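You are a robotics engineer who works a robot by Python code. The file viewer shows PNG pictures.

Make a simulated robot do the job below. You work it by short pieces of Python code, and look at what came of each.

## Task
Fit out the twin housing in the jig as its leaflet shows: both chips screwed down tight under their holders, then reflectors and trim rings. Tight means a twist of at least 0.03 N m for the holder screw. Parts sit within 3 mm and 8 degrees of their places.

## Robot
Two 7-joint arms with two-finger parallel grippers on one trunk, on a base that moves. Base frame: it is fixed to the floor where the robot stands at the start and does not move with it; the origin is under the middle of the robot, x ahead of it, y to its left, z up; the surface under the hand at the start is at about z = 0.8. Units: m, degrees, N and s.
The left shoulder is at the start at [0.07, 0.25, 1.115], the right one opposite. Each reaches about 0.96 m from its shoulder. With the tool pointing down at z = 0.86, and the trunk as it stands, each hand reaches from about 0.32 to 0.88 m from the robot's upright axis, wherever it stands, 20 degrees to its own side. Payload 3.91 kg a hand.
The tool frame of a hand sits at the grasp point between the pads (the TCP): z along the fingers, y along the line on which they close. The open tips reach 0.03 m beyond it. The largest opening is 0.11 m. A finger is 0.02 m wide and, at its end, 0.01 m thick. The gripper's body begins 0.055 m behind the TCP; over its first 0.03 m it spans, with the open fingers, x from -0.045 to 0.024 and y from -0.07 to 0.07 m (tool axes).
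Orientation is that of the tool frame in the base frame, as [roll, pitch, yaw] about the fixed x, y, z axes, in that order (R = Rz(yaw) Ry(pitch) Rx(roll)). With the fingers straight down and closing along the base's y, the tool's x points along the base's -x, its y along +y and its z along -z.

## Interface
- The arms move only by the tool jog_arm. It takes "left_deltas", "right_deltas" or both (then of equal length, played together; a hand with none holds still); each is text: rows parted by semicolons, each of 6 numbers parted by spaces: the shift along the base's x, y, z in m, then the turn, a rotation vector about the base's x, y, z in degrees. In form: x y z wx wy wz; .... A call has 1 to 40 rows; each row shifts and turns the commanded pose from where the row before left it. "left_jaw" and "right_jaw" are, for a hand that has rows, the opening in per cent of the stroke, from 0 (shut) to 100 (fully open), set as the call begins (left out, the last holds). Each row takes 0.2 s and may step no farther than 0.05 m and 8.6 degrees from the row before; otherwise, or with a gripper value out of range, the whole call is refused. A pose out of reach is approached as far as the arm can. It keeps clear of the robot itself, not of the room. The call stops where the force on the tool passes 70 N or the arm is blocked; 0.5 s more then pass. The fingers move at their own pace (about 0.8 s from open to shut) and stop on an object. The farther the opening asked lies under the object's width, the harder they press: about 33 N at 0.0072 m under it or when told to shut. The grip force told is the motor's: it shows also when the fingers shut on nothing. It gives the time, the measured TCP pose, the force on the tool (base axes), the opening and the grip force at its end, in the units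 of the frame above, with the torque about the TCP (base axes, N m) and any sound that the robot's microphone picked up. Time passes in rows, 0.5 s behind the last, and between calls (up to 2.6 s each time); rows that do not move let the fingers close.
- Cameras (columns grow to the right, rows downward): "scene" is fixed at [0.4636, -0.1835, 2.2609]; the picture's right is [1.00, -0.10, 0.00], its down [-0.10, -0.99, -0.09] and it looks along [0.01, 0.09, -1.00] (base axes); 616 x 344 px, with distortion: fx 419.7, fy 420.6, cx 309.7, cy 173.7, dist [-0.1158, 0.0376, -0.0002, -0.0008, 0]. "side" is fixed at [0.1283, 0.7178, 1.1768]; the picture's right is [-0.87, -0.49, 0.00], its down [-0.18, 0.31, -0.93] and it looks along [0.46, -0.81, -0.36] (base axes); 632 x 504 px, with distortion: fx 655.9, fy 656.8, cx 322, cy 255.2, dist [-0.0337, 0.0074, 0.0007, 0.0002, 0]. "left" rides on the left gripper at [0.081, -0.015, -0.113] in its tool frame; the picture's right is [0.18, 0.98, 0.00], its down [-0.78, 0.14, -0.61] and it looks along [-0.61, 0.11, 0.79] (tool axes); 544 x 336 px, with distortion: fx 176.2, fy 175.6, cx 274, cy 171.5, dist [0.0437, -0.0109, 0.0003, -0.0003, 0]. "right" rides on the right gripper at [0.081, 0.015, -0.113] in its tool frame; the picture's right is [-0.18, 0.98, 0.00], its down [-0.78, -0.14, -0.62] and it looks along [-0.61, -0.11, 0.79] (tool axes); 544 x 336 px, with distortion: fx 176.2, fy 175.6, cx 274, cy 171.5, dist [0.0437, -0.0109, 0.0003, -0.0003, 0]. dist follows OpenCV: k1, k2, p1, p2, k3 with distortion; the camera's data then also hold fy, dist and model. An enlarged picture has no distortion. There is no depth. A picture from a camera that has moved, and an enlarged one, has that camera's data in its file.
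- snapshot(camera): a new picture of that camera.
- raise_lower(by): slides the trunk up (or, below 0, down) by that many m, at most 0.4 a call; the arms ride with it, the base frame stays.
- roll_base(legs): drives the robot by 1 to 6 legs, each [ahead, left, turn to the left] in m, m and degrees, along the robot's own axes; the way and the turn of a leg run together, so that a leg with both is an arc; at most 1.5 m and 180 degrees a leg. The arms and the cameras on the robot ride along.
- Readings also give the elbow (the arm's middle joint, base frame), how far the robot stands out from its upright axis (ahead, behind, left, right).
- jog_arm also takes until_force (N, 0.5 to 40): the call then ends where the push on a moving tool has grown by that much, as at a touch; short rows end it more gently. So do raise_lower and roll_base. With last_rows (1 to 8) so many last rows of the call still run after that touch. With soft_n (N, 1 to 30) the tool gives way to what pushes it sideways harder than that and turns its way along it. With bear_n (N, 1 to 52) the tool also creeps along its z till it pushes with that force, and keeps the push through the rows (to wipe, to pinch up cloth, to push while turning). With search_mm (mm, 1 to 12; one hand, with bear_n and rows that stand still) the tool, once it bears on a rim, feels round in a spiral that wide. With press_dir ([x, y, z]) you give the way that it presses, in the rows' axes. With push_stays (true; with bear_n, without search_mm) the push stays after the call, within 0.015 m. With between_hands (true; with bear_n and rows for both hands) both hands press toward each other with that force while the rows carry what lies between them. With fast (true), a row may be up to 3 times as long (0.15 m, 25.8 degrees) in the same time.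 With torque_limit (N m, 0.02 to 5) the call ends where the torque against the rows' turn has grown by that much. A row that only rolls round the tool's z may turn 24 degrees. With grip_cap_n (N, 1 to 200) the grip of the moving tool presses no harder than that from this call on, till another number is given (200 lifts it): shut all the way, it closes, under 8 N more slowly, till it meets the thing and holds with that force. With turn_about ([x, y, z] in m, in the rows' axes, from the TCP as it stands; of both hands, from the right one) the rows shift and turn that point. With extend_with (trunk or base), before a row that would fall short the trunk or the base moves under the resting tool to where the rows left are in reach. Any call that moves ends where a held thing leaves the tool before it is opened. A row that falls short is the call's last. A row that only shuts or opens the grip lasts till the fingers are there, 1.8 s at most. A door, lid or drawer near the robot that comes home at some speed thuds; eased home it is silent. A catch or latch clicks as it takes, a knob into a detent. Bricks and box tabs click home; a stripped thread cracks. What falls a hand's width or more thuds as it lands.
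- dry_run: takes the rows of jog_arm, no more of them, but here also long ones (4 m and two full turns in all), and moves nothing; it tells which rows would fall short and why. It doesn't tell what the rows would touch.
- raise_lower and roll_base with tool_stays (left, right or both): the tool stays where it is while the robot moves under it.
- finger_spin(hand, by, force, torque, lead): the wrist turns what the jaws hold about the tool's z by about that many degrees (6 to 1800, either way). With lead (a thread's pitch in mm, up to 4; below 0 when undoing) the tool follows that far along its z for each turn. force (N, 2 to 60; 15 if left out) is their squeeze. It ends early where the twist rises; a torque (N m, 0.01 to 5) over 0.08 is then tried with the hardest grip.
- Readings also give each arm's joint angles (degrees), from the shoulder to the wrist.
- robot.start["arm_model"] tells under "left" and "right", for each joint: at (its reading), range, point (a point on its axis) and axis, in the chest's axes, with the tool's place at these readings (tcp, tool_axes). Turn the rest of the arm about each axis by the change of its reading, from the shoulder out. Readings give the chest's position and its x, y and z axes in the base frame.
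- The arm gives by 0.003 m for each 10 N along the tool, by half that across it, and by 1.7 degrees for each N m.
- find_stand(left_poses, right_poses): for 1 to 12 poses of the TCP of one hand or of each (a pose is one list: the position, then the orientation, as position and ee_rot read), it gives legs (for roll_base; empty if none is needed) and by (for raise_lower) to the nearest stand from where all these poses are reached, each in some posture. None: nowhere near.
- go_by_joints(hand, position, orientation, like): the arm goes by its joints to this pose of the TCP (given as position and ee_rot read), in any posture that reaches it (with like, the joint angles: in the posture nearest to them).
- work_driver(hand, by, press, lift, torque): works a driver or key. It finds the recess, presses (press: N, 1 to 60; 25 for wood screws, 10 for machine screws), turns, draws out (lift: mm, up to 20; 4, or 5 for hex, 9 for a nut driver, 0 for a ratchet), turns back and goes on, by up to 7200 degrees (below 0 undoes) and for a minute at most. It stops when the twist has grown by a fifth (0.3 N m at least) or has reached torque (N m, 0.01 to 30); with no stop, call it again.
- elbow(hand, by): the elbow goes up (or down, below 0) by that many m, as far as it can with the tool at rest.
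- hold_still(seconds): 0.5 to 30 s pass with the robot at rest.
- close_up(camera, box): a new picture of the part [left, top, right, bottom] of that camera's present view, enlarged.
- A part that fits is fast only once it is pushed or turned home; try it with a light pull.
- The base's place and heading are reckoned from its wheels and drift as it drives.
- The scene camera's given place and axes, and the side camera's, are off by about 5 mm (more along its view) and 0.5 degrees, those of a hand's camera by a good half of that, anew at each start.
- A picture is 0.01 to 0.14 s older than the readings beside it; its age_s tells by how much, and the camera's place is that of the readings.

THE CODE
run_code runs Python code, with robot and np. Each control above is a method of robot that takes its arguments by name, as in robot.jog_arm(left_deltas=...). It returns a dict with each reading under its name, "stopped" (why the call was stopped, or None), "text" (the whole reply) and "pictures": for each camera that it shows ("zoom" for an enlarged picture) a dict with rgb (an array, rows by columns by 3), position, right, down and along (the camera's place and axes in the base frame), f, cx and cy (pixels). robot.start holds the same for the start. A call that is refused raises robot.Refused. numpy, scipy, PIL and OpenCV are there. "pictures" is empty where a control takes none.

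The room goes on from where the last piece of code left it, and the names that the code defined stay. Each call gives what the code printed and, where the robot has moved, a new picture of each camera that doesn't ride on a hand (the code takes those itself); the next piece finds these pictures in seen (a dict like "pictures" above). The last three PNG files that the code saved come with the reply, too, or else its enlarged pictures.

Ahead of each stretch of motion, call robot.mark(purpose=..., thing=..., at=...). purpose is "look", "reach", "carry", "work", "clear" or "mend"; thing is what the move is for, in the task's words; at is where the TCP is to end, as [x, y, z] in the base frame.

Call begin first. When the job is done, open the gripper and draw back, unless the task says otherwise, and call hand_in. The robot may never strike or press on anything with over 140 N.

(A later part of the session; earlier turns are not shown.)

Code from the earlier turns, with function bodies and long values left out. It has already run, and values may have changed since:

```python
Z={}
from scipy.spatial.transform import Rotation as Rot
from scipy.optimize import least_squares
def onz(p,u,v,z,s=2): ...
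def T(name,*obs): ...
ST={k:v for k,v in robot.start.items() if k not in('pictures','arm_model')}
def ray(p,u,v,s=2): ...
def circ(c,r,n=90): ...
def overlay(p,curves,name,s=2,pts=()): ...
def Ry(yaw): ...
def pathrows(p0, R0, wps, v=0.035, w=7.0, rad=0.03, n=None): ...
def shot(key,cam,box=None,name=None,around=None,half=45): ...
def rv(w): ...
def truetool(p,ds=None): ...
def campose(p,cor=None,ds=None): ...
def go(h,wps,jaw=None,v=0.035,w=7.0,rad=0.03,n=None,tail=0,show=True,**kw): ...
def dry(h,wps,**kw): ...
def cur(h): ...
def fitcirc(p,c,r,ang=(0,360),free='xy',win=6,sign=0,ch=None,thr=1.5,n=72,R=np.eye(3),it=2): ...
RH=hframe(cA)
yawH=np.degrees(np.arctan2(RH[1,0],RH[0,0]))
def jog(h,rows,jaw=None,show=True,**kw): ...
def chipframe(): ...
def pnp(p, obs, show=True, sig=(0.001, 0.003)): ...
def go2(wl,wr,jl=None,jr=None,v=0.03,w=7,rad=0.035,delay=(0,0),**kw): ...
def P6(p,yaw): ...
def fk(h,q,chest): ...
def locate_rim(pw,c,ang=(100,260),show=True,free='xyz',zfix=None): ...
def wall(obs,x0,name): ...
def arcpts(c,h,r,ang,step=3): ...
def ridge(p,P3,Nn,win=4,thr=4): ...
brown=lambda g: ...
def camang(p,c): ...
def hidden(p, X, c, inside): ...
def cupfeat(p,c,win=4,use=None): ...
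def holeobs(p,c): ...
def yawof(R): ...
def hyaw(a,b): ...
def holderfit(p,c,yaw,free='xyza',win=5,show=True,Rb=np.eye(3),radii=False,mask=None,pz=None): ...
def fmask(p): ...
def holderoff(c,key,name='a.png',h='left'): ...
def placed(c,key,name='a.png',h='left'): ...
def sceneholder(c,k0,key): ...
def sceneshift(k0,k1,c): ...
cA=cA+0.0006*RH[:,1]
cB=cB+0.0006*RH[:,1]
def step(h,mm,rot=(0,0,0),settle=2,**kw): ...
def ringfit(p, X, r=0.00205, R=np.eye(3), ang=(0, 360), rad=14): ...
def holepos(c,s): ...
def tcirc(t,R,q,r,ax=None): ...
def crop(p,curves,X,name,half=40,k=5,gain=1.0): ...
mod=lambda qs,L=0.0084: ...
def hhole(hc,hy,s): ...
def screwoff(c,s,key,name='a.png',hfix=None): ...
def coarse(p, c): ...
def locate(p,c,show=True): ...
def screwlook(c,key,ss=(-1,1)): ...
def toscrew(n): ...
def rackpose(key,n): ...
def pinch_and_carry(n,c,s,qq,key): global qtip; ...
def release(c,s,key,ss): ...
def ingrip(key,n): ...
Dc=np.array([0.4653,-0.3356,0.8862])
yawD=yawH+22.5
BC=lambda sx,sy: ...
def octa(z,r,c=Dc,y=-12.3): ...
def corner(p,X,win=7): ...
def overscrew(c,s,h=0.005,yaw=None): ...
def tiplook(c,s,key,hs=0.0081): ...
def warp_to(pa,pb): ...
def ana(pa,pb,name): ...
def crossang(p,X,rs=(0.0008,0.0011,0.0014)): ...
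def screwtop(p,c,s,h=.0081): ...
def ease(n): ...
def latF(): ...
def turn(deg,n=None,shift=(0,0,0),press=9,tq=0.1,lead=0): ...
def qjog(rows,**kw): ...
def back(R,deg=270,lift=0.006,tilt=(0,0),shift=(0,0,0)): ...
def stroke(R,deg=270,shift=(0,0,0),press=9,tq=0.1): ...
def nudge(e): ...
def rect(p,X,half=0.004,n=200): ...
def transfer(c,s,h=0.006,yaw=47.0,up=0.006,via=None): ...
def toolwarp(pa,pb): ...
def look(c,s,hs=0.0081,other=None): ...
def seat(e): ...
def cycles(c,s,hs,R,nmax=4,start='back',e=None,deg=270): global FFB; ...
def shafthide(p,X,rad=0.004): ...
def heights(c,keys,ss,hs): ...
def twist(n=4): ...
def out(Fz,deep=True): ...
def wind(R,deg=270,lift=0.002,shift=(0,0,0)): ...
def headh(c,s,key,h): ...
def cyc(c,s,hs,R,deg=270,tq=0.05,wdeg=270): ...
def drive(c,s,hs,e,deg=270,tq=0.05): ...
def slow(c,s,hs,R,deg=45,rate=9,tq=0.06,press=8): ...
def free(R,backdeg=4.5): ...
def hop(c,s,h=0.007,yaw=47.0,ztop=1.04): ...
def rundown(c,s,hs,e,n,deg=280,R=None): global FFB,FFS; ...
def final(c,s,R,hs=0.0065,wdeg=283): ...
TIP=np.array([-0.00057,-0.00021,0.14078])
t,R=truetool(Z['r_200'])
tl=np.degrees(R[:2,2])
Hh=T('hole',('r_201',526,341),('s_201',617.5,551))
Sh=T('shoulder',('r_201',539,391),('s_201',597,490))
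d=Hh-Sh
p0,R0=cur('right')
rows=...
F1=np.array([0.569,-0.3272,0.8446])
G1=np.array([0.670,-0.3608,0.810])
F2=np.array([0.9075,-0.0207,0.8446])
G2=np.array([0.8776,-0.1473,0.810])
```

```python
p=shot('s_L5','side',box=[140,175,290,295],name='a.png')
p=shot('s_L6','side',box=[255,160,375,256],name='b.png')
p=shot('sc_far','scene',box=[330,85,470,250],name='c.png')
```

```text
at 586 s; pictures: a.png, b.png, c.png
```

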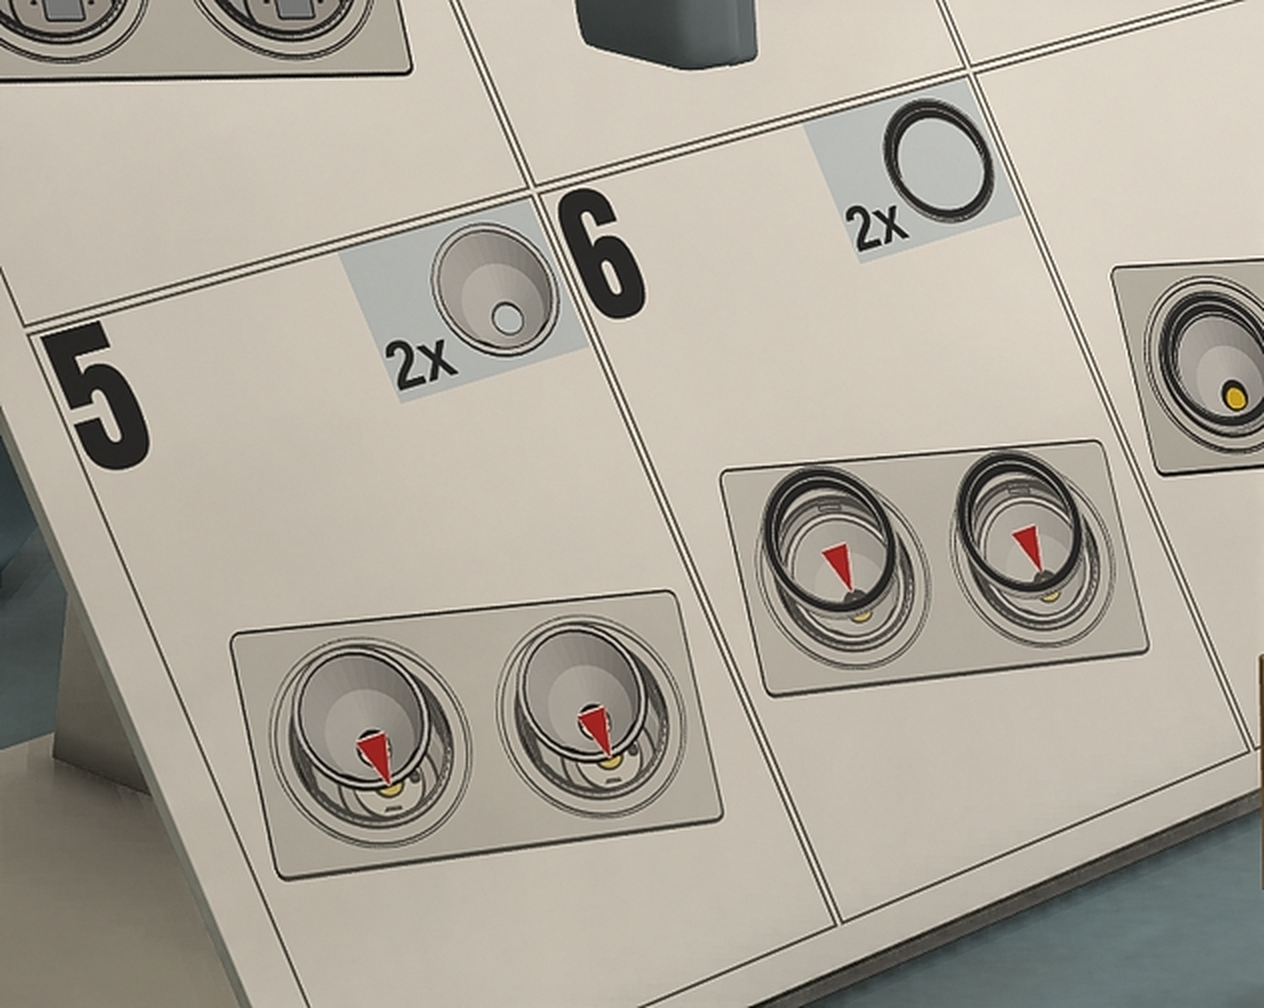

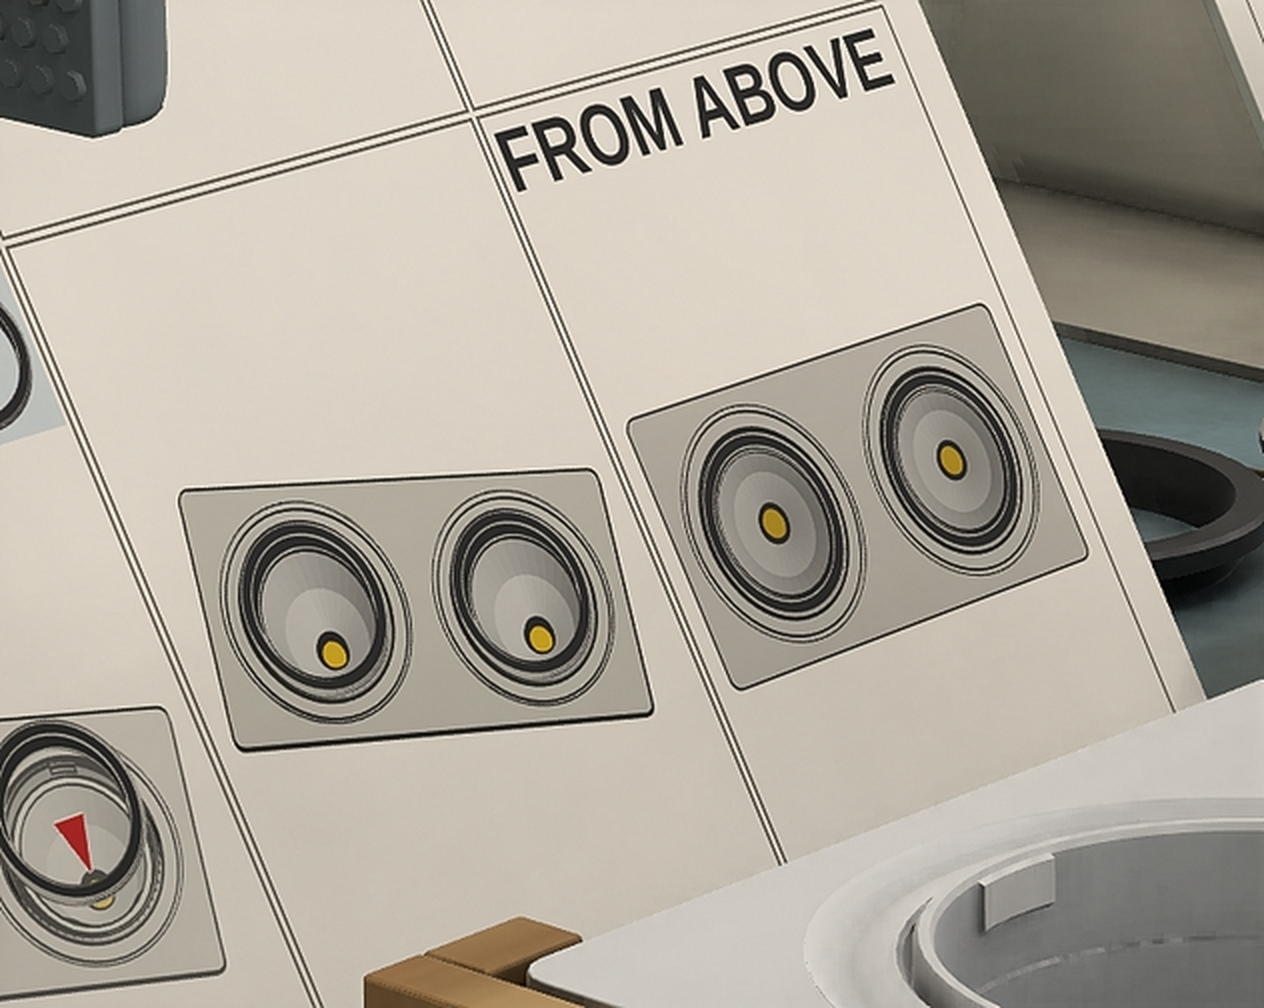

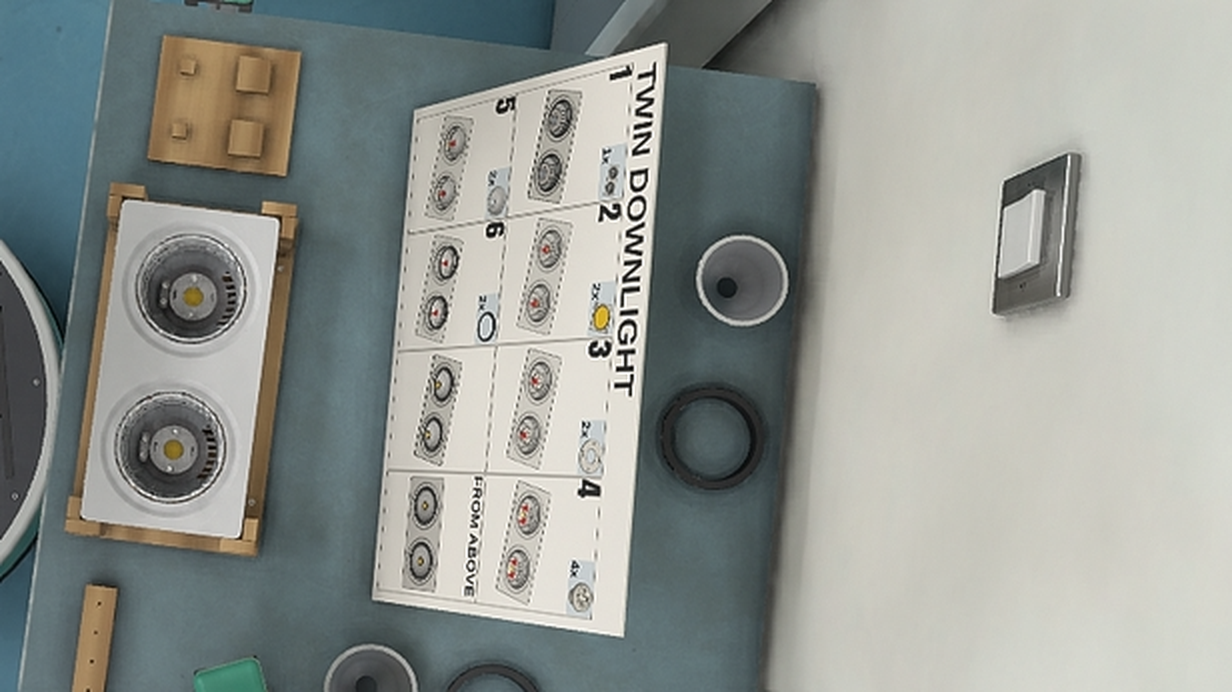

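```python
def rz(p,u,v,c):
    # silhouette point -> radius and height about the vertical axis through c
    o,d=ray(p,u,v); k=((c-o)[:2]@d[:2])/(d[:2]@d[:2]); Y=o+k*d; return round(np.linalg.norm((Y-c)[:2])*1000,1),round((Y[2]-0.798)*1000,1)
a=fitcirc(Z['sc_F1'],F1,.0381,free='xyr',sign=-1); print(a); F1[:2]=a[0][:2]
a=fitcirc(Z['sc_F1'],G1,.0355,free='xyr',ang=(-120,40),sign=1,win=3,thr=0.8); print(a)
a=fitcirc(Z['sc_F1'],G1,.0433,free='xyr',sign=0,win=4); print(a)
print('F2',[rz(Z['s_F2'],u,v,F2) for u,v in((82,300),(160,388),(272,580),(300,615),(503,790),(507,820),(783,762),(780,800),(870,645))])
print('F1',[rz(Z['s_F1'],u,v,F1) for u,v in((544,405),(548,428),(1249,415),(588,462),(652,630),(722,712))])
print('G1',[rz(Z['s_F1'],u,v,G1) for u,v in((565,505),(566,535),(508,495),(508,602),(500,622))])
overlay(Z['s_F1'],[circ(F1,.0381),circ(F1-[0,0,.002],.0381),circ(G1,.0433),circ(G1,.0355),circ(G1-[0,0,.004],.0433),circ(G1-[0,0,.012],.038),circ(G1-[0,0,.012],.034)],'a.png')
s=Z['sc_far']; sd=shot('s_full','side')
LTL=T('leaf top left',('sc_far',667,43),('s_full',88*2+3,98*2)); LTR=T('leaf top right',('sc_far',624,637),('s_full',307*2,73*2))
LBL=onz(s,414,109,0.802); LBR=onz(s,372,599,0.802); print(LBL,LBR)
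print('wall',onz(s,815,84,.798),onz(s,763,660,.798))
print('tab',[ (RH.T@(onz(Z['s_F1'],u,v,0.884)-cB)*1000).round(1) for u,v in((1057,729),(1148,692),(1050,724))], [rz(Z['s_F1'],u,v,cB) for u,v in((1057,729),(1057,797))])
```

```text
(array([ 0.5682, -0.3279,  0.8446]), np.float64(0.03781273872059768), 0.2100185972086147, 72)
(array([ 0.6697, -0.3615,  0.81  ]), np.float64(0.03627199710935013), 0.13622322007433002, 72)
(array([ 0.6692, -0.3619,  0.81  ]), np.float64(0.04295982136716674), 1.018898262201546, 72)
F2 [(np.float64(38.6), np.float64(46.3)), (np.float64(33.6), np.float64(38.5)), (np.float64(27.0), np.float64(21.9)), (np.float64(25.2), np.float64(18.7)), (np.float64(11.4), np.float64(2.4)), (np.float64(11.4), np.float64(-0.2)), (np.float64(10.2), np.float64(2.5)), (np.float64(9.6), np.float64(-0.7)), (np.float64(17.8), np.float64(11.7))]
F1 [(np.float64(38.0), np.float64(45.7)), (np.float64(37.5), np.float64(43.1)), (np.float64(37.6), np.float64(47.2)), (np.float64(33.1), np.float64(39.3)), (np.float64(25.5), np.float64(20.4)), (np.float64(17.6), np.float64(11.2))]
G1 [(np.float64(43.4), np.float64(12.6)), (np.float64(43.7), np.float64(9.0)), (np.float64(36.8), np.float64(13.6)), (np.float64(37.2), np.float64(0.7)), (np.float64(36.4), np.float64(-1.8))]
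leaf top left [0.8038 0.1277 1.0645] [0.3 0.3]
leaf top right [ 0.7276 -0.2837  1.0641] [1.4 1.4]
[0.6552 0.1576 0.802 ] [ 0.5794 -0.2549  0.802 ]
wall [1.0028 0.1501 0.798 ] [ 0.9014 -0.3347  0.798 ]
tab [array([37.9,  5.6, 59.1]), array([37.9, -8.3, 59.1]), array([39.1,  4.8, 59.1])] [(np.float64(34.5), np.float64(91.3)), (np.float64(34.2), np.float64(85.3))]
at 586 s; pictures: a.png
```

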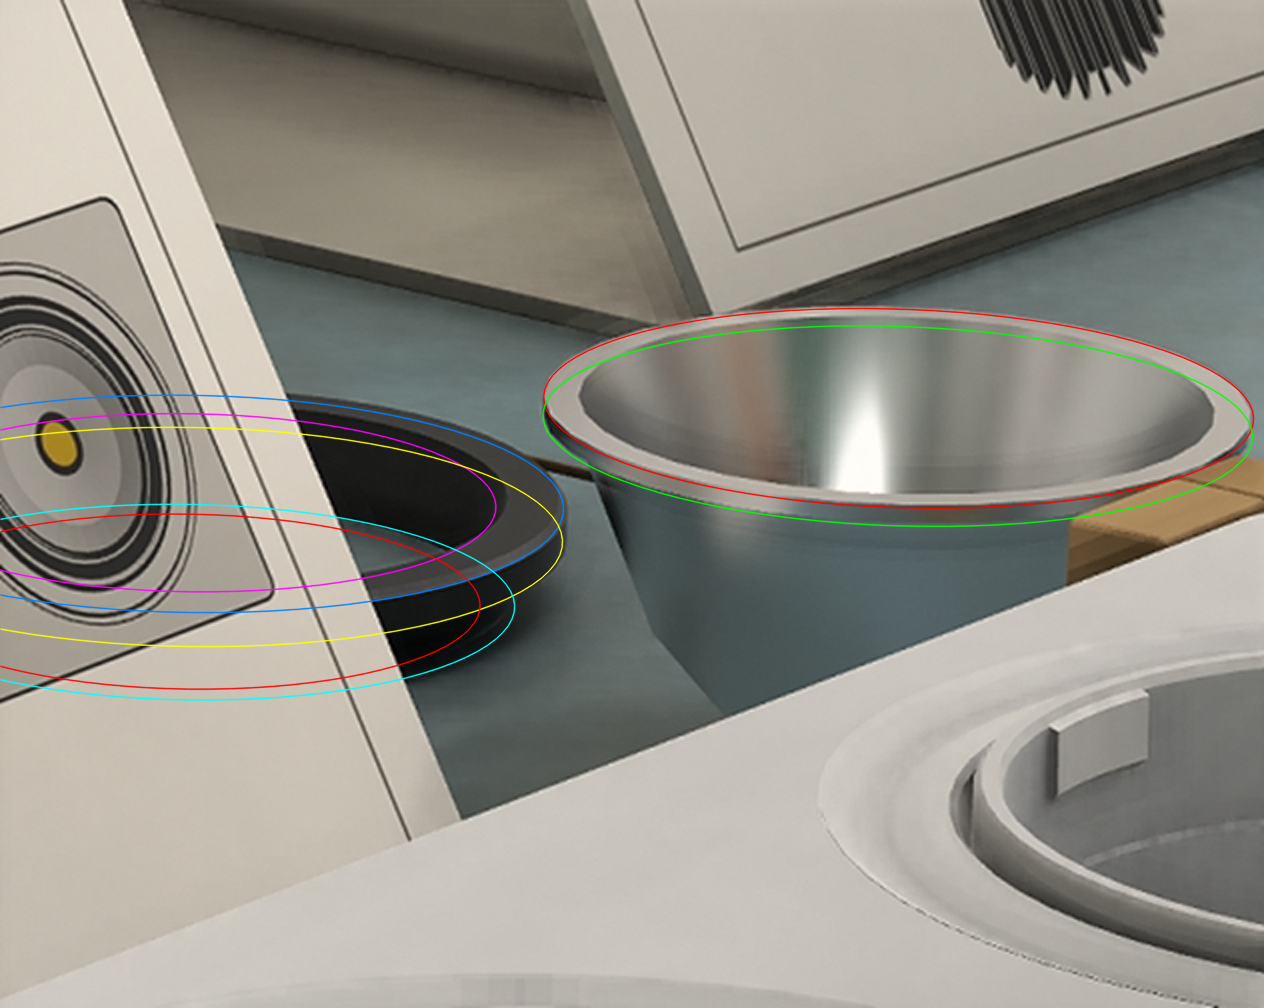

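```python
import json
print(json.dumps(robot.start['arm_model']))
print(ST['chest position'],ST['trunk travel left (down, up)'],ST['stands out'],ST['left_joint angles'],ST['right_joint angles'])
p=shot('s_legs','side',box=[200,260,632,504],name='a.png')
p=shot('l_full','left',name='b.png')
p=shot('sc_full','scene',name='c.png')
```

```text
{"left": {"at": [101.26, 42.75, -69.89, 100.56, -75.72, 115.21, -117.49], "range": [[-66.0, 170.0], [-23.0, 147.0], [-147.0, 147.0], [2.0, 144.0], [-164.0, 164.0], [-115.0, 115.0], [-172.0, 172.0]], "point": [[0.0658, 0.1745, 0.0006], [0.0658, 0.2501, 0.0006], [0.1521, 0.3315, 0.0181], [0.3647, 0.5078, 0.0683], [0.43, 0.4237, 0.1237], [0.5344, 0.2218, 0.2317], [0.5348, 0.2218, 0.1767]], "axis": [[0.0, -1.0, 0.0001], [-0.199, 0.0001, 0.98], [-0.7196, -0.6788, -0.1461], [0.4157, -0.2526, -0.8737], [-0.4149, 0.8022, -0.4293], [0.8869, 0.462, 0.0062], [-0.0072, 0.0004, 1.0]], "slides": [false, false, false, false, false, false, false], "tcp": [0.5358, 0.2217, 0.0417], "tool_axes": [[-1.0, -0.0003, -0.0072], [-0.0003, 1.0, -0.0004], [0.0072, -0.0004, -1.0]]}, "right": {"at": [91.89, 48.7, -60.95, 120.53, -72.4, 115.17, -103.92], "range": [[-66.0, 170.0], [-23.0, 147.0], [-147.0, 147.0], [2.0, 144.0], [-164.0, 164.0], [-115.0, 115.0], [-172.0, 172.0]], "point": [[0.0658, -0.1743, 0.0006], [0.0658, -0.2499, 0.0006], [0.1449, -0.3401, 0.0035], [0.3424, -0.5389, 0.0205], [0.3857, -0.4419, 0.0766], [0.4397, -0.2209, 0.1839], [0.4401, -0.2209, 0.1289]], "axis": [[0.0, -1.0, 0.0001], [0.0368, -0.0001, -0.9993], [0.6596, -0.7512, 0.0243], [-0.3967, -0.3205, 0.8602], [0.2148, 0.8786, 0.4264], [-0.9706, 0.2405, -0.0066], [0.0067, -0.0003, -1.0]], "slides": [false, false, false, false, false, false, false], "tcp": [0.441, -0.2209, -0.0061], "tool_axes":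 [[-1.0, 0.0, -0.0067], [0.0, 1.0, -0.0003], [0.0067, -0.0003, -1.0]]}}
[0.0026, -0.0005, 1.2582] [-0.696, 0.244] [0.554, 0.29, 0.623, 0.689] [90.3, 52.1, -92.6, 118.4, -90.7, 87.7, -126.0] [69.9, 68.6, -86.7, 120.4, -104.3, 80.1, -137.5]
at 586 s; pictures: a.png, b.png, c.png
```

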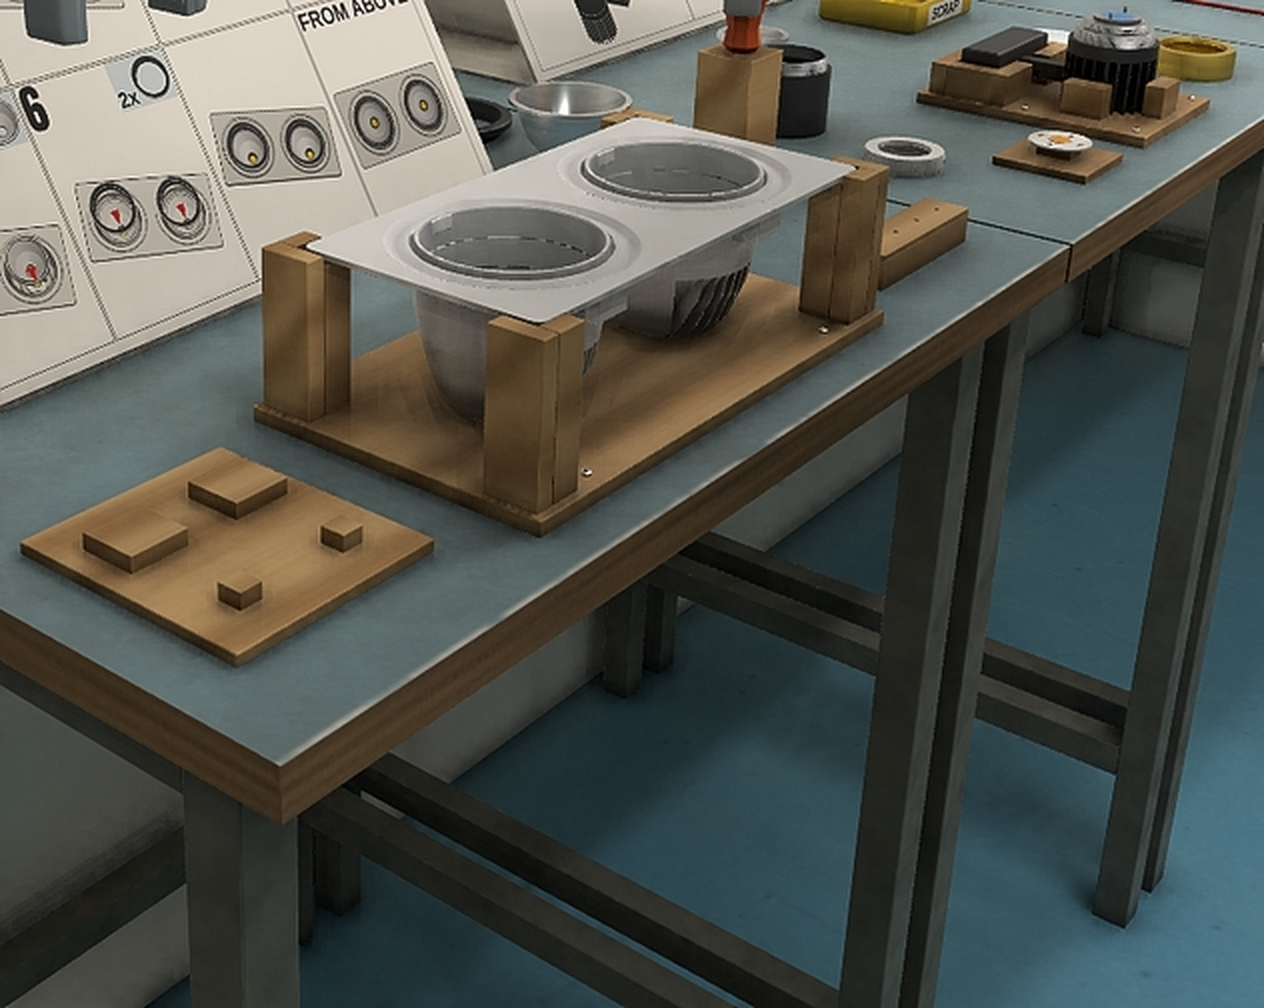

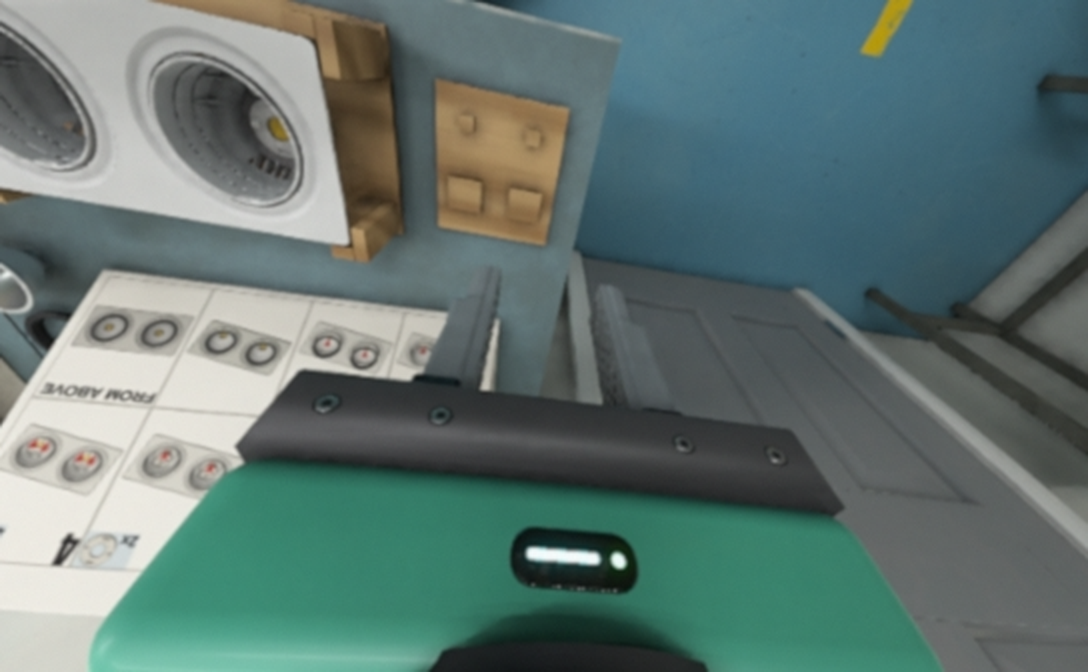

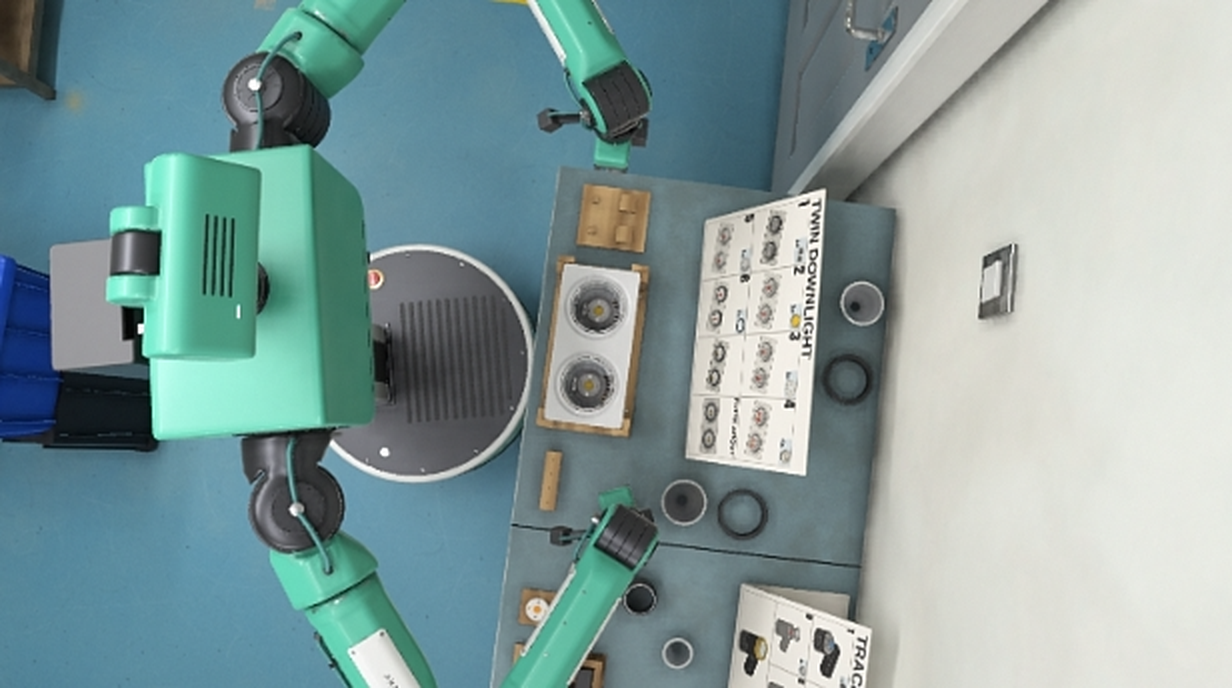

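```python
s=Z['sc_full']; sl=Z['s_legs']
TL=T('front-left corner',('sc_full',560,168),('s_legs',279,764)); TR=T('seam front',('sc_full',513,524),('s_legs',1068,246))
ey=(TL-TR); ey[2]=0; Wd=np.linalg.norm(ey); ey/=Wd; ex=np.array([ey[1],-ey[0],0]); print(Wd,ex)
o=campose(sl)[0]
def bear(u,v): d=ray(sl,u,v)[1]; return np.arctan2(d[1],d[0])
def pb(X): return np.arctan2(X[1]-o[1],X[0]-o[0])
def legres(x):
    ix,iy,sz=x; L=lambda a,b:TL+ex*(ix+a*sz)-ey*(iy+b*sz); Rr=lambda a,b:TR+ex*(ix+a*sz)+ey*(iy+b*sz)
    return [pb(L(1,0))-bear(186,900),pb(L(0,0))-bear(243,900),pb(L(0,1))-bear(298,900),pb(Rr(1,1))-bear(872,700),pb(Rr(0,1))-bear(918,700),pb(Rr(0,0))-bear(947,700)]
r=least_squares(legres,[.03,.03,.04]); print(r.x,np.degrees(r.fun)); ix,iy,sz=r.x
LEGS=[[TL+ex*(ix+a*sz)-ey*(iy+b*sz) for a in(0,1) for b in(0,1)],[TR+ex*(ix+a*sz)+ey*(iy+b*sz) for a in(0,1) for b in(0,1)]]; print(np.round(LEGS,3))
for z in(0.2,0.25,0.3,0.35):
    P=np.array([onz(s,u,v,z) for u,v in((535,362),(415,245),(415,482),(497,275),(499,448),(350,460))]); A=np.c_[2*P[:,:2],np.ones(len(P))]; q=np.linalg.lstsq(A,(P[:,:2]**2).sum(1),rcond=None)[0]; print(z,q[:2],np.sqrt(q[2]+q[0]**2+q[1]**2))
for dx in(0.1,0.15,0.18,0.2,0.22):
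    for dy in(-0.005,-0.02,-0.035):
        print(dx,dy,[round(min(np.hypot(X[0]-dx,X[1]-dy) for X in L)-0.29,3) for L in LEGS],end=' | ')
    print()
```

```text
front-left corner [0.4056 0.2773 0.7968] [1.1 1.1]
seam front [ 0.2719 -0.3421  0.7988] [0.4 0.4]
0.6336931146270746 [ 0.9775 -0.2111  0.    ]
[0.0331 0.0121 0.03  ] [ 0.0287  0.042  -0.0761 -0.0681 -0.1096  0.1909]
[[[ 0.435  0.259  0.797]
  [ 0.429  0.229  0.797]
  [ 0.465  0.252  0.797]
  [ 0.458  0.223  0.797]]

 [[ 0.307 -0.337  0.799]
  [ 0.313 -0.308  0.799]
  [ 0.336 -0.344  0.799]
  [ 0.342 -0.314  0.799]]]
0.2 [-0.0125  0.0067] 0.29305042895355393
0.25 [-0.0009  0.0021] 0.285938860340821
0.3 [ 0.0107 -0.0025] 0.27882729172808796
0.35 [ 0.0223 -0.0071] 0.2717157231153551
0.1 -0.005 [np.float64(0.114), np.float64(0.08)] | 0.1 -0.02 [np.float64(0.123), np.float64(0.068)] | 0.1 -0.035 [np.float64(0.132), np.float64(0.056)] | 
0.15 -0.005 [np.float64(0.074), np.float64(0.054)] | 0.15 -0.02 [np.float64(0.084), np.float64(0.041)] | 0.15 -0.035 [np.float64(0.094), np.float64(0.028)] | 
0.18 -0.005 [np.float64(0.052), np.float64(0.041)] | 0.18 -0.02 [np.float64(0.062), np.float64(0.027)] | 0.18 -0.035 [np.float64(0.073), np.float64(0.014)] | 
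0.2 -0.005 [np.float64(0.038), np.float64(0.033)] | 0.2 -0.02 [np.float64(0.048), np.float64(0.019)] | 0.2 -0.035 [np.float64(0.06), np.float64(0.005)] | 
0.22 -0.005 [np.float64(0.024), np.float64(0.027)] | 0.22 -0.02 [np.float64(0.035), np.float64(0.013)] | 0.22 -0.035 [np.float64(0.047), np.float64(-0.002)] |
at 586 s; pictures: none, as the robot has not moved
```

```python
NBL=onz(s,741,585,0.802); NTL=onz(s,871,628,1.064); print(NBL,NTL)
NBR=NBL-ey*0.42; NTR=NTL-ey*0.42
def quadpts(a,b,c,d,n=43,m=32):
    u,v=np.meshgrid(np.linspace(0,1,n),np.linspace(0,1,m)); u=u.ravel()[:,None]; v=v.ravel()[:,None]
    return (a*(1-u)+b*u)*(1-v)+(d*(1-u)+c*u)*v
OBS=np.vstack([quadpts(LBL,LBR,LTR,LTL),quadpts(NBL,NBR,NTR,NTL)])
W0=np.array([1.0028,0.1501,0]); wn=np.array([0.4848,-0.1014,0]); wn/=np.linalg.norm(wn); yawW=np.degrees(np.arctan2(wn[1],wn[0])); print(yawW,(W0-F2)@wn,(W0-G2)@wn)
def segd(a,b,P):
    d=b-a; t=np.clip((P-a)@d/(d@d),0,1); return np.linalg.norm(P-a-t[:,None]*d,axis=1).min()
def clear(P,R):
    cam=P[7]+R@[0.083,0,-0.118]
    return dict(up=segd(P[1],P[3],OBS)-0.06,fore=segd(P[3],P[5],OBS)-0.048,hand=min(segd(P[5],P[7]+R@[0,0,-.1],OBS)-0.05,segd(P[7]+R@[-.01,.055,-.08],P[7]+R@[-.01,-.055,-.08],OBS)-0.045),cam=np.linalg.norm(OBS-cam,axis=1).min()-0.03)
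def ik(h,pos,R,chest,q0,ez=None):
    rg=np.array(robot.start['arm_model'][h]['range'])
    def res(q):
        P,Rq=fk(h,q,chest); return np.r_[(P[7]-pos)*100,Rot.from_matrix(Rq@R.T).as_rotvec()*30,(P[3][2]-ez)*2 if ez else 0,(q-q0)*0.0002]
    r=least_squares(res,np.clip(q0,rg[:,0]+3.1,rg[:,1]-3.1),bounds=(rg[:,0]+3,rg[:,1]-3)); P,Rq=fk(h,r.x,chest)
    return r.x,P,Rq,np.linalg.norm(P[7]-pos)+0.1*Rot.from_matrix(Rq@R.T).magnitude()
gF2=np.array([F2[0],F2[1],0.8706]); gG2=np.array([G2[0],G2[1],0.837])
for dx in(0.17,0.2):
  for cz in(1.2,1.26,1.32,1.38):
    ch=np.array([0.003+dx,0,cz])
    for h,g,q0 in(('left',gF2,np.array([90,10,-50,60,-50,90,-100.])),('right',gG2,np.array([90,10,-50,60,-50,90,-100.]))):
        out=[]
        for ez in(1.15,1.2,1.25,1.3,1.4):
            q,P,Rq,e_=ik(h,g,Ry(yawW),ch,q0,ez)
            out.append('%.3f:%s'%(P[3][2],'%.0f'%(clear(P,Rq)['fore']*1000) if e_<0.002 else 'X'))
        print(dx,cz,h,out,np.round(q))
```

```text
[ 0.6547 -0.4811  0.802 ] [ 0.801  -0.5077  1.064 ]
-11.813588743316474 0.05831386050457643 0.06166195403021866
0.17 1.2 left ['1.150:-16', '1.199:2', '1.221:8', '1.221:8', '1.221:8'] [  95.  -11. -144.   41.  -40.   62. -156.]
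0.17 1.2 right ['1.150:-20', '1.200:1', '1.249:15', '1.253:16', '1.253:16'] [ 100.   10. -144.   65.  -52.   50. -132.]
0.17 1.26 left ['1.150:-17', '1.200:1', '1.226:10', '1.226:10', '1.226:10'] [  87.  -12. -144.   34.  -43.   61. -158.]
0.17 1.26 right ['1.150:-22', '1.200:0', '1.250:16', '1.265:20', '1.265:20'] [  93.    8. -144.   60.  -53.   48. -133.]
0.17 1.32 left ['1.154:-18', '1.199:-1', '1.214:4', '1.214:4', '1.215:4'] [  76.  -16. -144.   18.  -44.   63. -163.]
0.17 1.32 right ['1.150:-27', '1.200:-3', '1.250:14', '1.272:20', '1.272:20'] [  85.    6. -144.   52.  -53.   47. -136.]
0.17 1.38 left ['1.217:X', '1.217:X', '1.217:X', '1.217:X', '1.218:X'] [  63.  -17.  -66.    6. -125.   66. -167.]
0.17 1.38 right ['1.150:-33', '1.200:-9', '1.250:10', '1.272:16', '1.272:16'] [  76.    3. -144.   40.  -51.   47. -141.]
0.2 1.2 left ['1.150:-13', '1.200:6', '1.249:21', '1.250:21', '1.250:21'] [  99.   -9. -144.   53.  -42.   57. -151.]
0.2 1.2 right ['1.150:-13', '1.200:9', '1.250:23', '1.268:27', '1.268:27'] [ 102.   12. -144.   73.  -56.   48. -126.]
0.2 1.26 left ['1.150:-14', '1.200:5', '1.249:22', '1.259:24', '1.260:24'] [  92.   -9. -144.   47.  -45.   55. -151.]
0.2 1.26 right ['1.150:-16', '1.200:8', '1.250:24', '1.281:31', '1.281:31'] [  95.   11. -144.   68.  -58.   45. -127.]
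0.2 1.32 left ['1.150:-16', '1.200:4', '1.249:20', '1.262:24', '1.262:24'] [  83.  -11. -144.   38.  -47.   55. -153.]
0.2 1.32 right ['1.150:-21', '1.200:4', '1.250:22', '1.289:32', '1.289:32'] [  88.    9. -144.   61.  -58.   43. -129.]
0.2 1.38 left ['1.170:-12', '1.200:0', '1.248:17', '1.249:17', '1.249:17'] [  72.  -15. -144.   22.  -48.   57. -160.]
0.2 1.38 right ['1.150:-28', '1.200:-2', '1.250:18', '1.294:30', '1.294:30'] [  80.    6. -144.   51.  -57.   42. -133.]
at 586 s; pictures: none, as the robot has not moved
```

```python
def fkj(h,q,chest,th=0):
    am=robot.start['arm_model'][h]; P=[np.array(p) for p in am['point']]+[np.array(am['tcp'])]; A=[np.array(a)/np.linalg.norm(a) for a in am['axis']]; R=np.array(am['tool_axes']).T
    for i in range(7):
        M=rv(A[i]*np.radians(q[i]-am['at'][i]))
        for j in range(i+1,8): P[j]=P[i]+M@(P[j]-P[i])
        for j in range(i+1,7): A[j]=M@A[j]
        R=M@R
    B=rv([0,0,np.radians(th)]); P=np.array(P)@B.T+chest; A=np.array(A)@B.T; R=B@R
    J=np.vstack([np.cross(A,P[7]-P[:7]).T,A.T]); return P,R,J
def track(h,q,wps,chest,th=0,W=np.ones(7),cb=None):
    q=np.array(q,float); P,R,J=fkj(h,q,chest,th); rows=pathrows(P[7],R,wps,v=0.015,w=4); p=P[7].copy()
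    for r in rows:
        p=p+r[:3]; R=rv(np.radians(r[3:]))@R
        for it in range(2):
            P,Rq,J=fkj(h,q,chest,th); e=np.r_[p-P[7],Rot.from_matrix(R@Rq.T).as_rotvec()]; Jw=J*W
            q=q+np.degrees(W*(Jw.T@np.linalg.solve(Jw@Jw.T+1e-6*np.eye(6),e)))
        if cb: cb(q,P,Rq)
    return q
ch=np.array([0.004,0,1.25])
q=np.array([82.2,41.4,-94.8,127.2,-100.5,85.4,-140.4]); P,R,J=fkj('right',q,ch); print(P[3],P[7])
print('turn',track('right',q,[(P[7],rv([0,0,-np.radians(135)])@R),(P[7],rv([0,0,-np.radians(270)])@R)],ch).round(1),'real [59.2, 38.4, -70.6, 126.8, -109.7, 103.9, 124.8]')
q=np.array([66.4,35.8,-90.1,120.7,-113.4,88.1,-82.5])
print('to driver',track('right',q,[([0.43,-0.1,0.98],Ry(yawH)),([0.465,-0.335,1.03],Ry(yawD)),([0.465,-0.335,0.943],Ry(yawD))],ch).round(1),'real',ST['right_joint angles'])
print('to cup A',track('right',q,[([0.43,-0.1,1.03],Ry(yawH)),([0.45,-0.005,0.983],Ry(47))],ch).round(1),'real [78.5, 21.0, -90.9, 113.6, -101.8, 90.1, -134.5]')
```

```text
[ 0.3801 -0.4995  1.2076] [ 0.4227 -0.1318  0.9861]
turn [  65.7   40.3  -76.5  127.  -105.9   98.8  126.5] real [59.2, 38.4, -70.6, 126.8, -109.7, 103.9, 124.8]
to driver [  69.3   68.   -85.4  119.9 -103.9   81.4 -137.7] real [69.9, 68.6, -86.7, 120.4, -104.3, 80.1, -137.5]
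to cup A [  76.8   21.1  -88.5  113.  -102.4   91.8 -135.4] real [78.5, 21.0, -90.9, 113.6, -101.8, 90.1, -134.5]
at 586 s; pictures: none, as the robot has not moved
```

```python
RG=np.array(robot.start['arm_model']['right']['range'])
def ikt(h,pos,R,chest,th,q0,ez=None):
    def res(q):
        P,Rq,J=fkj(h,q,chest,th); return np.r_[(P[7]-pos)*100,Rot.from_matrix(Rq@R.T).as_rotvec()*30,(P[3][2]-ez)*2 if ez else 0,(q-q0)*0.0002]
    r=least_squares(res,np.clip(q0,RG[:,0]+3.1,RG[:,1]-3.1),bounds=(RG[:,0]+3,RG[:,1]-3)); P,Rq,J=fkj(h,r.x,chest,th)
    return r.x,P,Rq,np.linalg.norm(P[7]-pos)+0.1*Rot.from_matrix(Rq@R.T).magnitude()
Rw=Ry(yawW); ZO=1.165
def over(X,z): return np.array([X[0],X[1],z])
def trip(q,g,c,chest,th,zc=0.915):
    m={'fore':1,'up':1,'lim':999,'j':None}
    def cb(q,P,R):
        mg=np.minimum(q-RG[:,0],RG[:,1]-q)
        if mg.min()<m['lim']: m['lim']=mg.min(); m['j']=int(mg.argmin())+1
        if P[7][0]>0.6 and P[7][2]<1.0: c_=clear(P,R); m['fore']=min(m['fore'],c_['fore']); m['up']=min(m['up'],c_['up'])
    q1=track('right',q,[(over(g,ZO),Rw),(over(c,ZO-0.04),Rw),(over(c,zc),Rw)],chest,th,cb=cb); return q1,m
import time; t0=time.time()
for th,dx in((15,0.18),(25,0.15),(25,0.18),(35,0.12),(35,0.15)):
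  for cz in(1.32,1.40):
    ch=np.array([dx+0.003,0,cz]); out=[]
    for ez in(1.27,1.31):
        q,P,Rq,e_=ikt('right',gF2,Rw,ch,th,np.array([80,30,-110,70,-70,60,-100.]),ez)
        q1,m=trip(q,gF2,cA,ch,th); q2,P2,R2,e2=ikt('right',gG2,Rw,ch,th,q,ez); q3,m2=trip(q2,gG2,cB,ch,th)
        out.append('ez%.2f F2 %.0f lim %.0f(j%d) | G2 %.0f lim %.0f(j%d)'%(P[3][2],m['fore']*1000,m['lim'],m['j'],m2['fore']*1000,m2['lim'],m2['j']))
    print(th,dx,cz,out)
    if time.time()-t0>100: break
```

```text
15 0.18 1.32 ['ez1.27 F2 57 lim -0(j4) | G2 40 lim -18(j4)', 'ez1.31 F2 62 lim -46(j2) | G2 47 lim -18(j4)']
15 0.18 1.4 ['ez1.27 F2 53 lim 2(j4) | G2 35 lim -14(j4)', 'ez1.31 F2 60 lim -4(j3) | G2 45 lim -14(j4)']
25 0.15 1.32 ['ez1.27 F2 58 lim -4(j4) | G2 39 lim -22(j4)', 'ez1.31 F2 63 lim -4(j4) | G2 47 lim -22(j4)']
25 0.15 1.4 ['ez1.27 F2 54 lim -1(j4) | G2 35 lim -17(j4)', 'ez1.31 F2 62 lim -1(j4) | G2 45 lim -17(j4)']
25 0.18 1.32 ['ez1.27 F2 65 lim -7(j4) | G2 46 lim -25(j4)', 'ez1.31 F2 69 lim -7(j4) | G2 53 lim -25(j4)']
25 0.18 1.4 ['ez1.27 F2 61 lim -4(j4) | G2 41 lim -20(j4)', 'ez1.31 F2 68 lim -4(j4) | G2 51 lim -20(j4)']
35 0.12 1.32 ['ez1.27 F2 57 lim -9(j4) | G2 36 lim -24(j4)', 'ez1.31 F2 63 lim -9(j4) | G2 45 lim -24(j4)']
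35 0.12 1.4 ['ez1.27 F2 53 lim -5(j4) | G2 32 lim -19(j4)', 'ez1.31 F2 61 lim -5(j4) | G2 44 lim -19(j4)']
35 0.15 1.32 ['ez1.27 F2 63 lim -11(j4) | G2 42 lim -28(j4)', 'ez1.31 F2 69 lim -11(j4) | G2 51 lim -28(j4)']
35 0.15 1.4 ['ez1.27 F2 60 lim -8(j4) | G2 38 lim -22(j4)', 'ez1.31 F2 67 lim -8(j4) | G2 49 lim -22(j4)']
at 586 s; pictures: none, as the robot has not moved
```

```python
ln=np.array([0.983,-0.182,0])
def carrypath(g,c,zo,zh,zc):
    gm=over(g,zo)-ln*((g-LTL)@ln+0.06); gm[1]+=0.3*(c[1]-g[1])
    return [(over(g,zo),Rw),(gm,Rw),(over(c,zh),Rw),(over(c,zc),Rw)]
def trip(q,wps,chest,th):
    m={'fore':1,'up':1,'lim':999,'j':None}
    def cb(q,P,R):
        mg=np.minimum(q-RG[:,0],RG[:,1]-q)
        if mg.min()<m['lim']: m['lim']=mg.min(); m['j']=int(mg.argmin())+1
        if P[7][0]>0.6 and P[7][2]<1.0: c_=clear(P,R); m['fore']=min(m['fore'],c_['fore']); m['up']=min(m['up'],c_['up'])
    q1=track('right',q,wps,chest,th,cb=cb); return q1,m
gG1=np.array([0.6694,-0.3617,0.837])
t0=time.time()
for th,dx in((10,0.19),(15,0.17),(15,0.19),(22,0.16),(30,0.13)):
  for cz in(1.42,1.47):
    ch=np.array([dx+0.003,0,cz])
    for ez in(1.29,):
        q,P,Rq,e_=ikt('right',gF2,Rw,ch,th,np.array([80,30,-110,70,-70,60,-100.]),ez)
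        q1,m=trip(q,carrypath(gF2,cA,1.17,0.985,0.915),ch,th)
        q2,m2=trip(q1,carrypath(gG2,cA,1.13,0.96,0.915)[::-1][1:]+[(gG2,Rw)],ch,th); P2=fkj('right',q2,ch,th)[0]
        q3,m3=trip(q1,[(over(cA,0.96),Rw),(over(gG1,0.96)-ln*0.08,Rw),(gG1,Rw),(over(gG1,0.96)-ln*0.08,Rw),(over(cB,0.945),Rw),(over(cB,0.915),Rw)],ch,th)
        print(th,dx,cz,'e%.0f ez%.2f F2 %.0f lim %.0f(j%d) | ez %.2f G2 %.0f lim %.0f(j%d) | G1 %.0f lim %.0f(j%d)'%(e_*1000,P[3][2],m['fore']*1000,m['lim'],m['j'],P2[3][2],m2['fore']*1000,m2['lim'],m2['j'],m3['fore']*1000,m3['lim'],m3['j']),q.round(),q1.round(),q3.round())
    if time.time()-t0>100: break
```

```text
10 0.19 1.42 e0 ez1.29 F2 53 lim 2(j3) | ez 1.31 G2 39 lim -1(j3) | G1 45 lim -37(j3) [  72.    7. -130.   40.  -68.   51. -127.] [  83.   -3. -145.  119. -131.   49.  -17.] [  77.   17. -151.  131. -151.   58.  -18.]
10 0.19 1.47 e0 ez1.29 F2 47 lim -9(j3) | ez 1.32 G2 26 lim -65(j3) | G1 45 lim -36(j3) [  65.   -0. -136.   23.  -56.   50. -137.] [  82.  -13. -155.  112. -135.   39.   -6.] [  76.    7. -159.  123. -156.   50.   -6.]
15 0.17 1.42 e0 ez1.29 F2 53 lim 5(j3) | ez 1.31 G2 38 lim 2(j3) | G1 45 lim -39(j3) [  72.   13. -126.   42.  -70.   51. -126.] [  80.    7. -142.  120. -132.   53.  -21.] [  74.   27. -148.  131. -151.   60.  -22.]
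15 0.17 1.47 e0 ez1.29 F2 47 lim 1(j3) | ez 1.31 G2 34 lim -8(j3) | G1 45 lim -34(j3) [  65.    7. -128.   26.  -63.   50. -135.] [  76.    4. -146.  113. -135.   48.  -19.] [  71.   22. -151.  123. -155.   55.  -18.]
15 0.19 1.42 e0 ez1.29 F2 58 lim 10(j3) | ez 1.31 G2 43 lim 11(j3) | G1 45 lim -36(j3) [  72.   17. -122.   49.  -79.   51. -120.] [  74.   11. -137.  121. -134.   61.  -24.] [  68.   30. -143.  132. -153.   65.  -25.]
15 0.19 1.47 e0 ez1.29 F2 53 lim 13(j3) | ez 1.30 G2 38 lim 13(j3) | G1 45 lim -24(j3) [  64.   12. -116.   37.  -81.   51. -126.] [  65.   14. -134.  114. -138.   61.  -30.] [  61.   31. -140.  124. -155.   63.  -30.]
22 0.16 1.42 e0 ez1.29 F2 57 lim 13(j4) | ez 1.31 G2 40 lim 14(j4) | G1 45 lim -41(j3) [  71.   25. -118.   50.  -79.   51. -121.] [  71.   22. -133.  123. -136.   63.  -27.] [  65.   41. -140.  133. -155.   65.  -29.]
22 0.16 1.47 e0 ez1.29 F2 52 lim 18(j4) | ez 1.30 G2 35 lim 18(j3) | G1 45 lim -15(j3) [  63.   21. -111.   37.  -82.   51. -127.] [  62.   24. -129.  115. -140.   63.  -33.] [  58.   41. -135.  125. -157.   62.  -32.]
30 0.13 1.42 e0 ez1.29 F2 56 lim 10(j4) | ez 1.30 G2 38 lim 12(j4) | G1 45 lim -9(j3) [  68.   35. -113.   51.  -81.   51. -122.] [  66.   35. -127.  124. -139.   65.  -31.] [  65.   50. -140.  134. -158.   62.  -27.]
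30 0.13 1.47 e0 ez1.29 F2 51 lim 16(j4) | ez 1.30 G2 33 lim 17(j4) | G1 45 lim 5(j5) [  60.   30. -105.   39.  -83.   51. -128.] [  57.   36. -122.  117. -143.   64.  -36.] [  53.   51. -130.  126. -159.   61.  -34.]
at 586 s; pictures: none, as the robot has not moved
```

```python
p0,R0=cur('right'); yF=-45.0
robot.mark(purpose='clear',thing='screwdriver',at=[float(p0[0]),float(p0[1]),1.02])
jog('right',[[0]*6]*2+[[0,0,z,0,0,0] for z in(0.006,0.018,0.028,0.026)],jaw=0.046)
robot.mark(purpose='reach',thing='reflector',at=[float(F1[0]),float(F1[1]),0.8706])
wps=[([0.50,-0.333,1.035],Ry(-8)),([F1[0],F1[1],1.02],Ry(yF+8)),([F1[0],F1[1],0.96],Ry(yF)),([F1[0],F1[1],0.884],Ry(yF))]
dry('right',wps)
go('right',wps,jaw=0.089,v=0.028,rad=0.025,tail=2)
p=shot('r_203','right',around=F1,half=110,name='a.png'); ps=shot('s_203','side',around=F1+[0,0,0.03],half=60,name='b.png')
```

```text
right [0.4641, -0.3363, 1.0221] [179.9, 0.5, -169.6] F [-1.0, -0.1, 0.5] M [0.0, 0.01, 0.0] w 0.0461 g 0.1
t 588.2 stopped: None
  >> ["right joints allow a turn about the tool's z of: [310.0, -30.0]"]
every row is in reach
right [0.5673, -0.3286, 0.8834] [-179.9, -0.5, 135.3] F [-0.3, -0.3, -0.8] M [0.01, 0.02, 0.0] w 0.0893 g 0.0
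t 591.6 stopped: None
  >> ["right joints allow a turn about the tool's z of: [270.0, -80.0]"]
true [ 0.5678 -0.3288  0.8828] err mm [-0.49 -0.85 -1.2 ] deg [0.21 0.41 0.36]
at 592 s; pictures: scene, side, a.png, b.png
```

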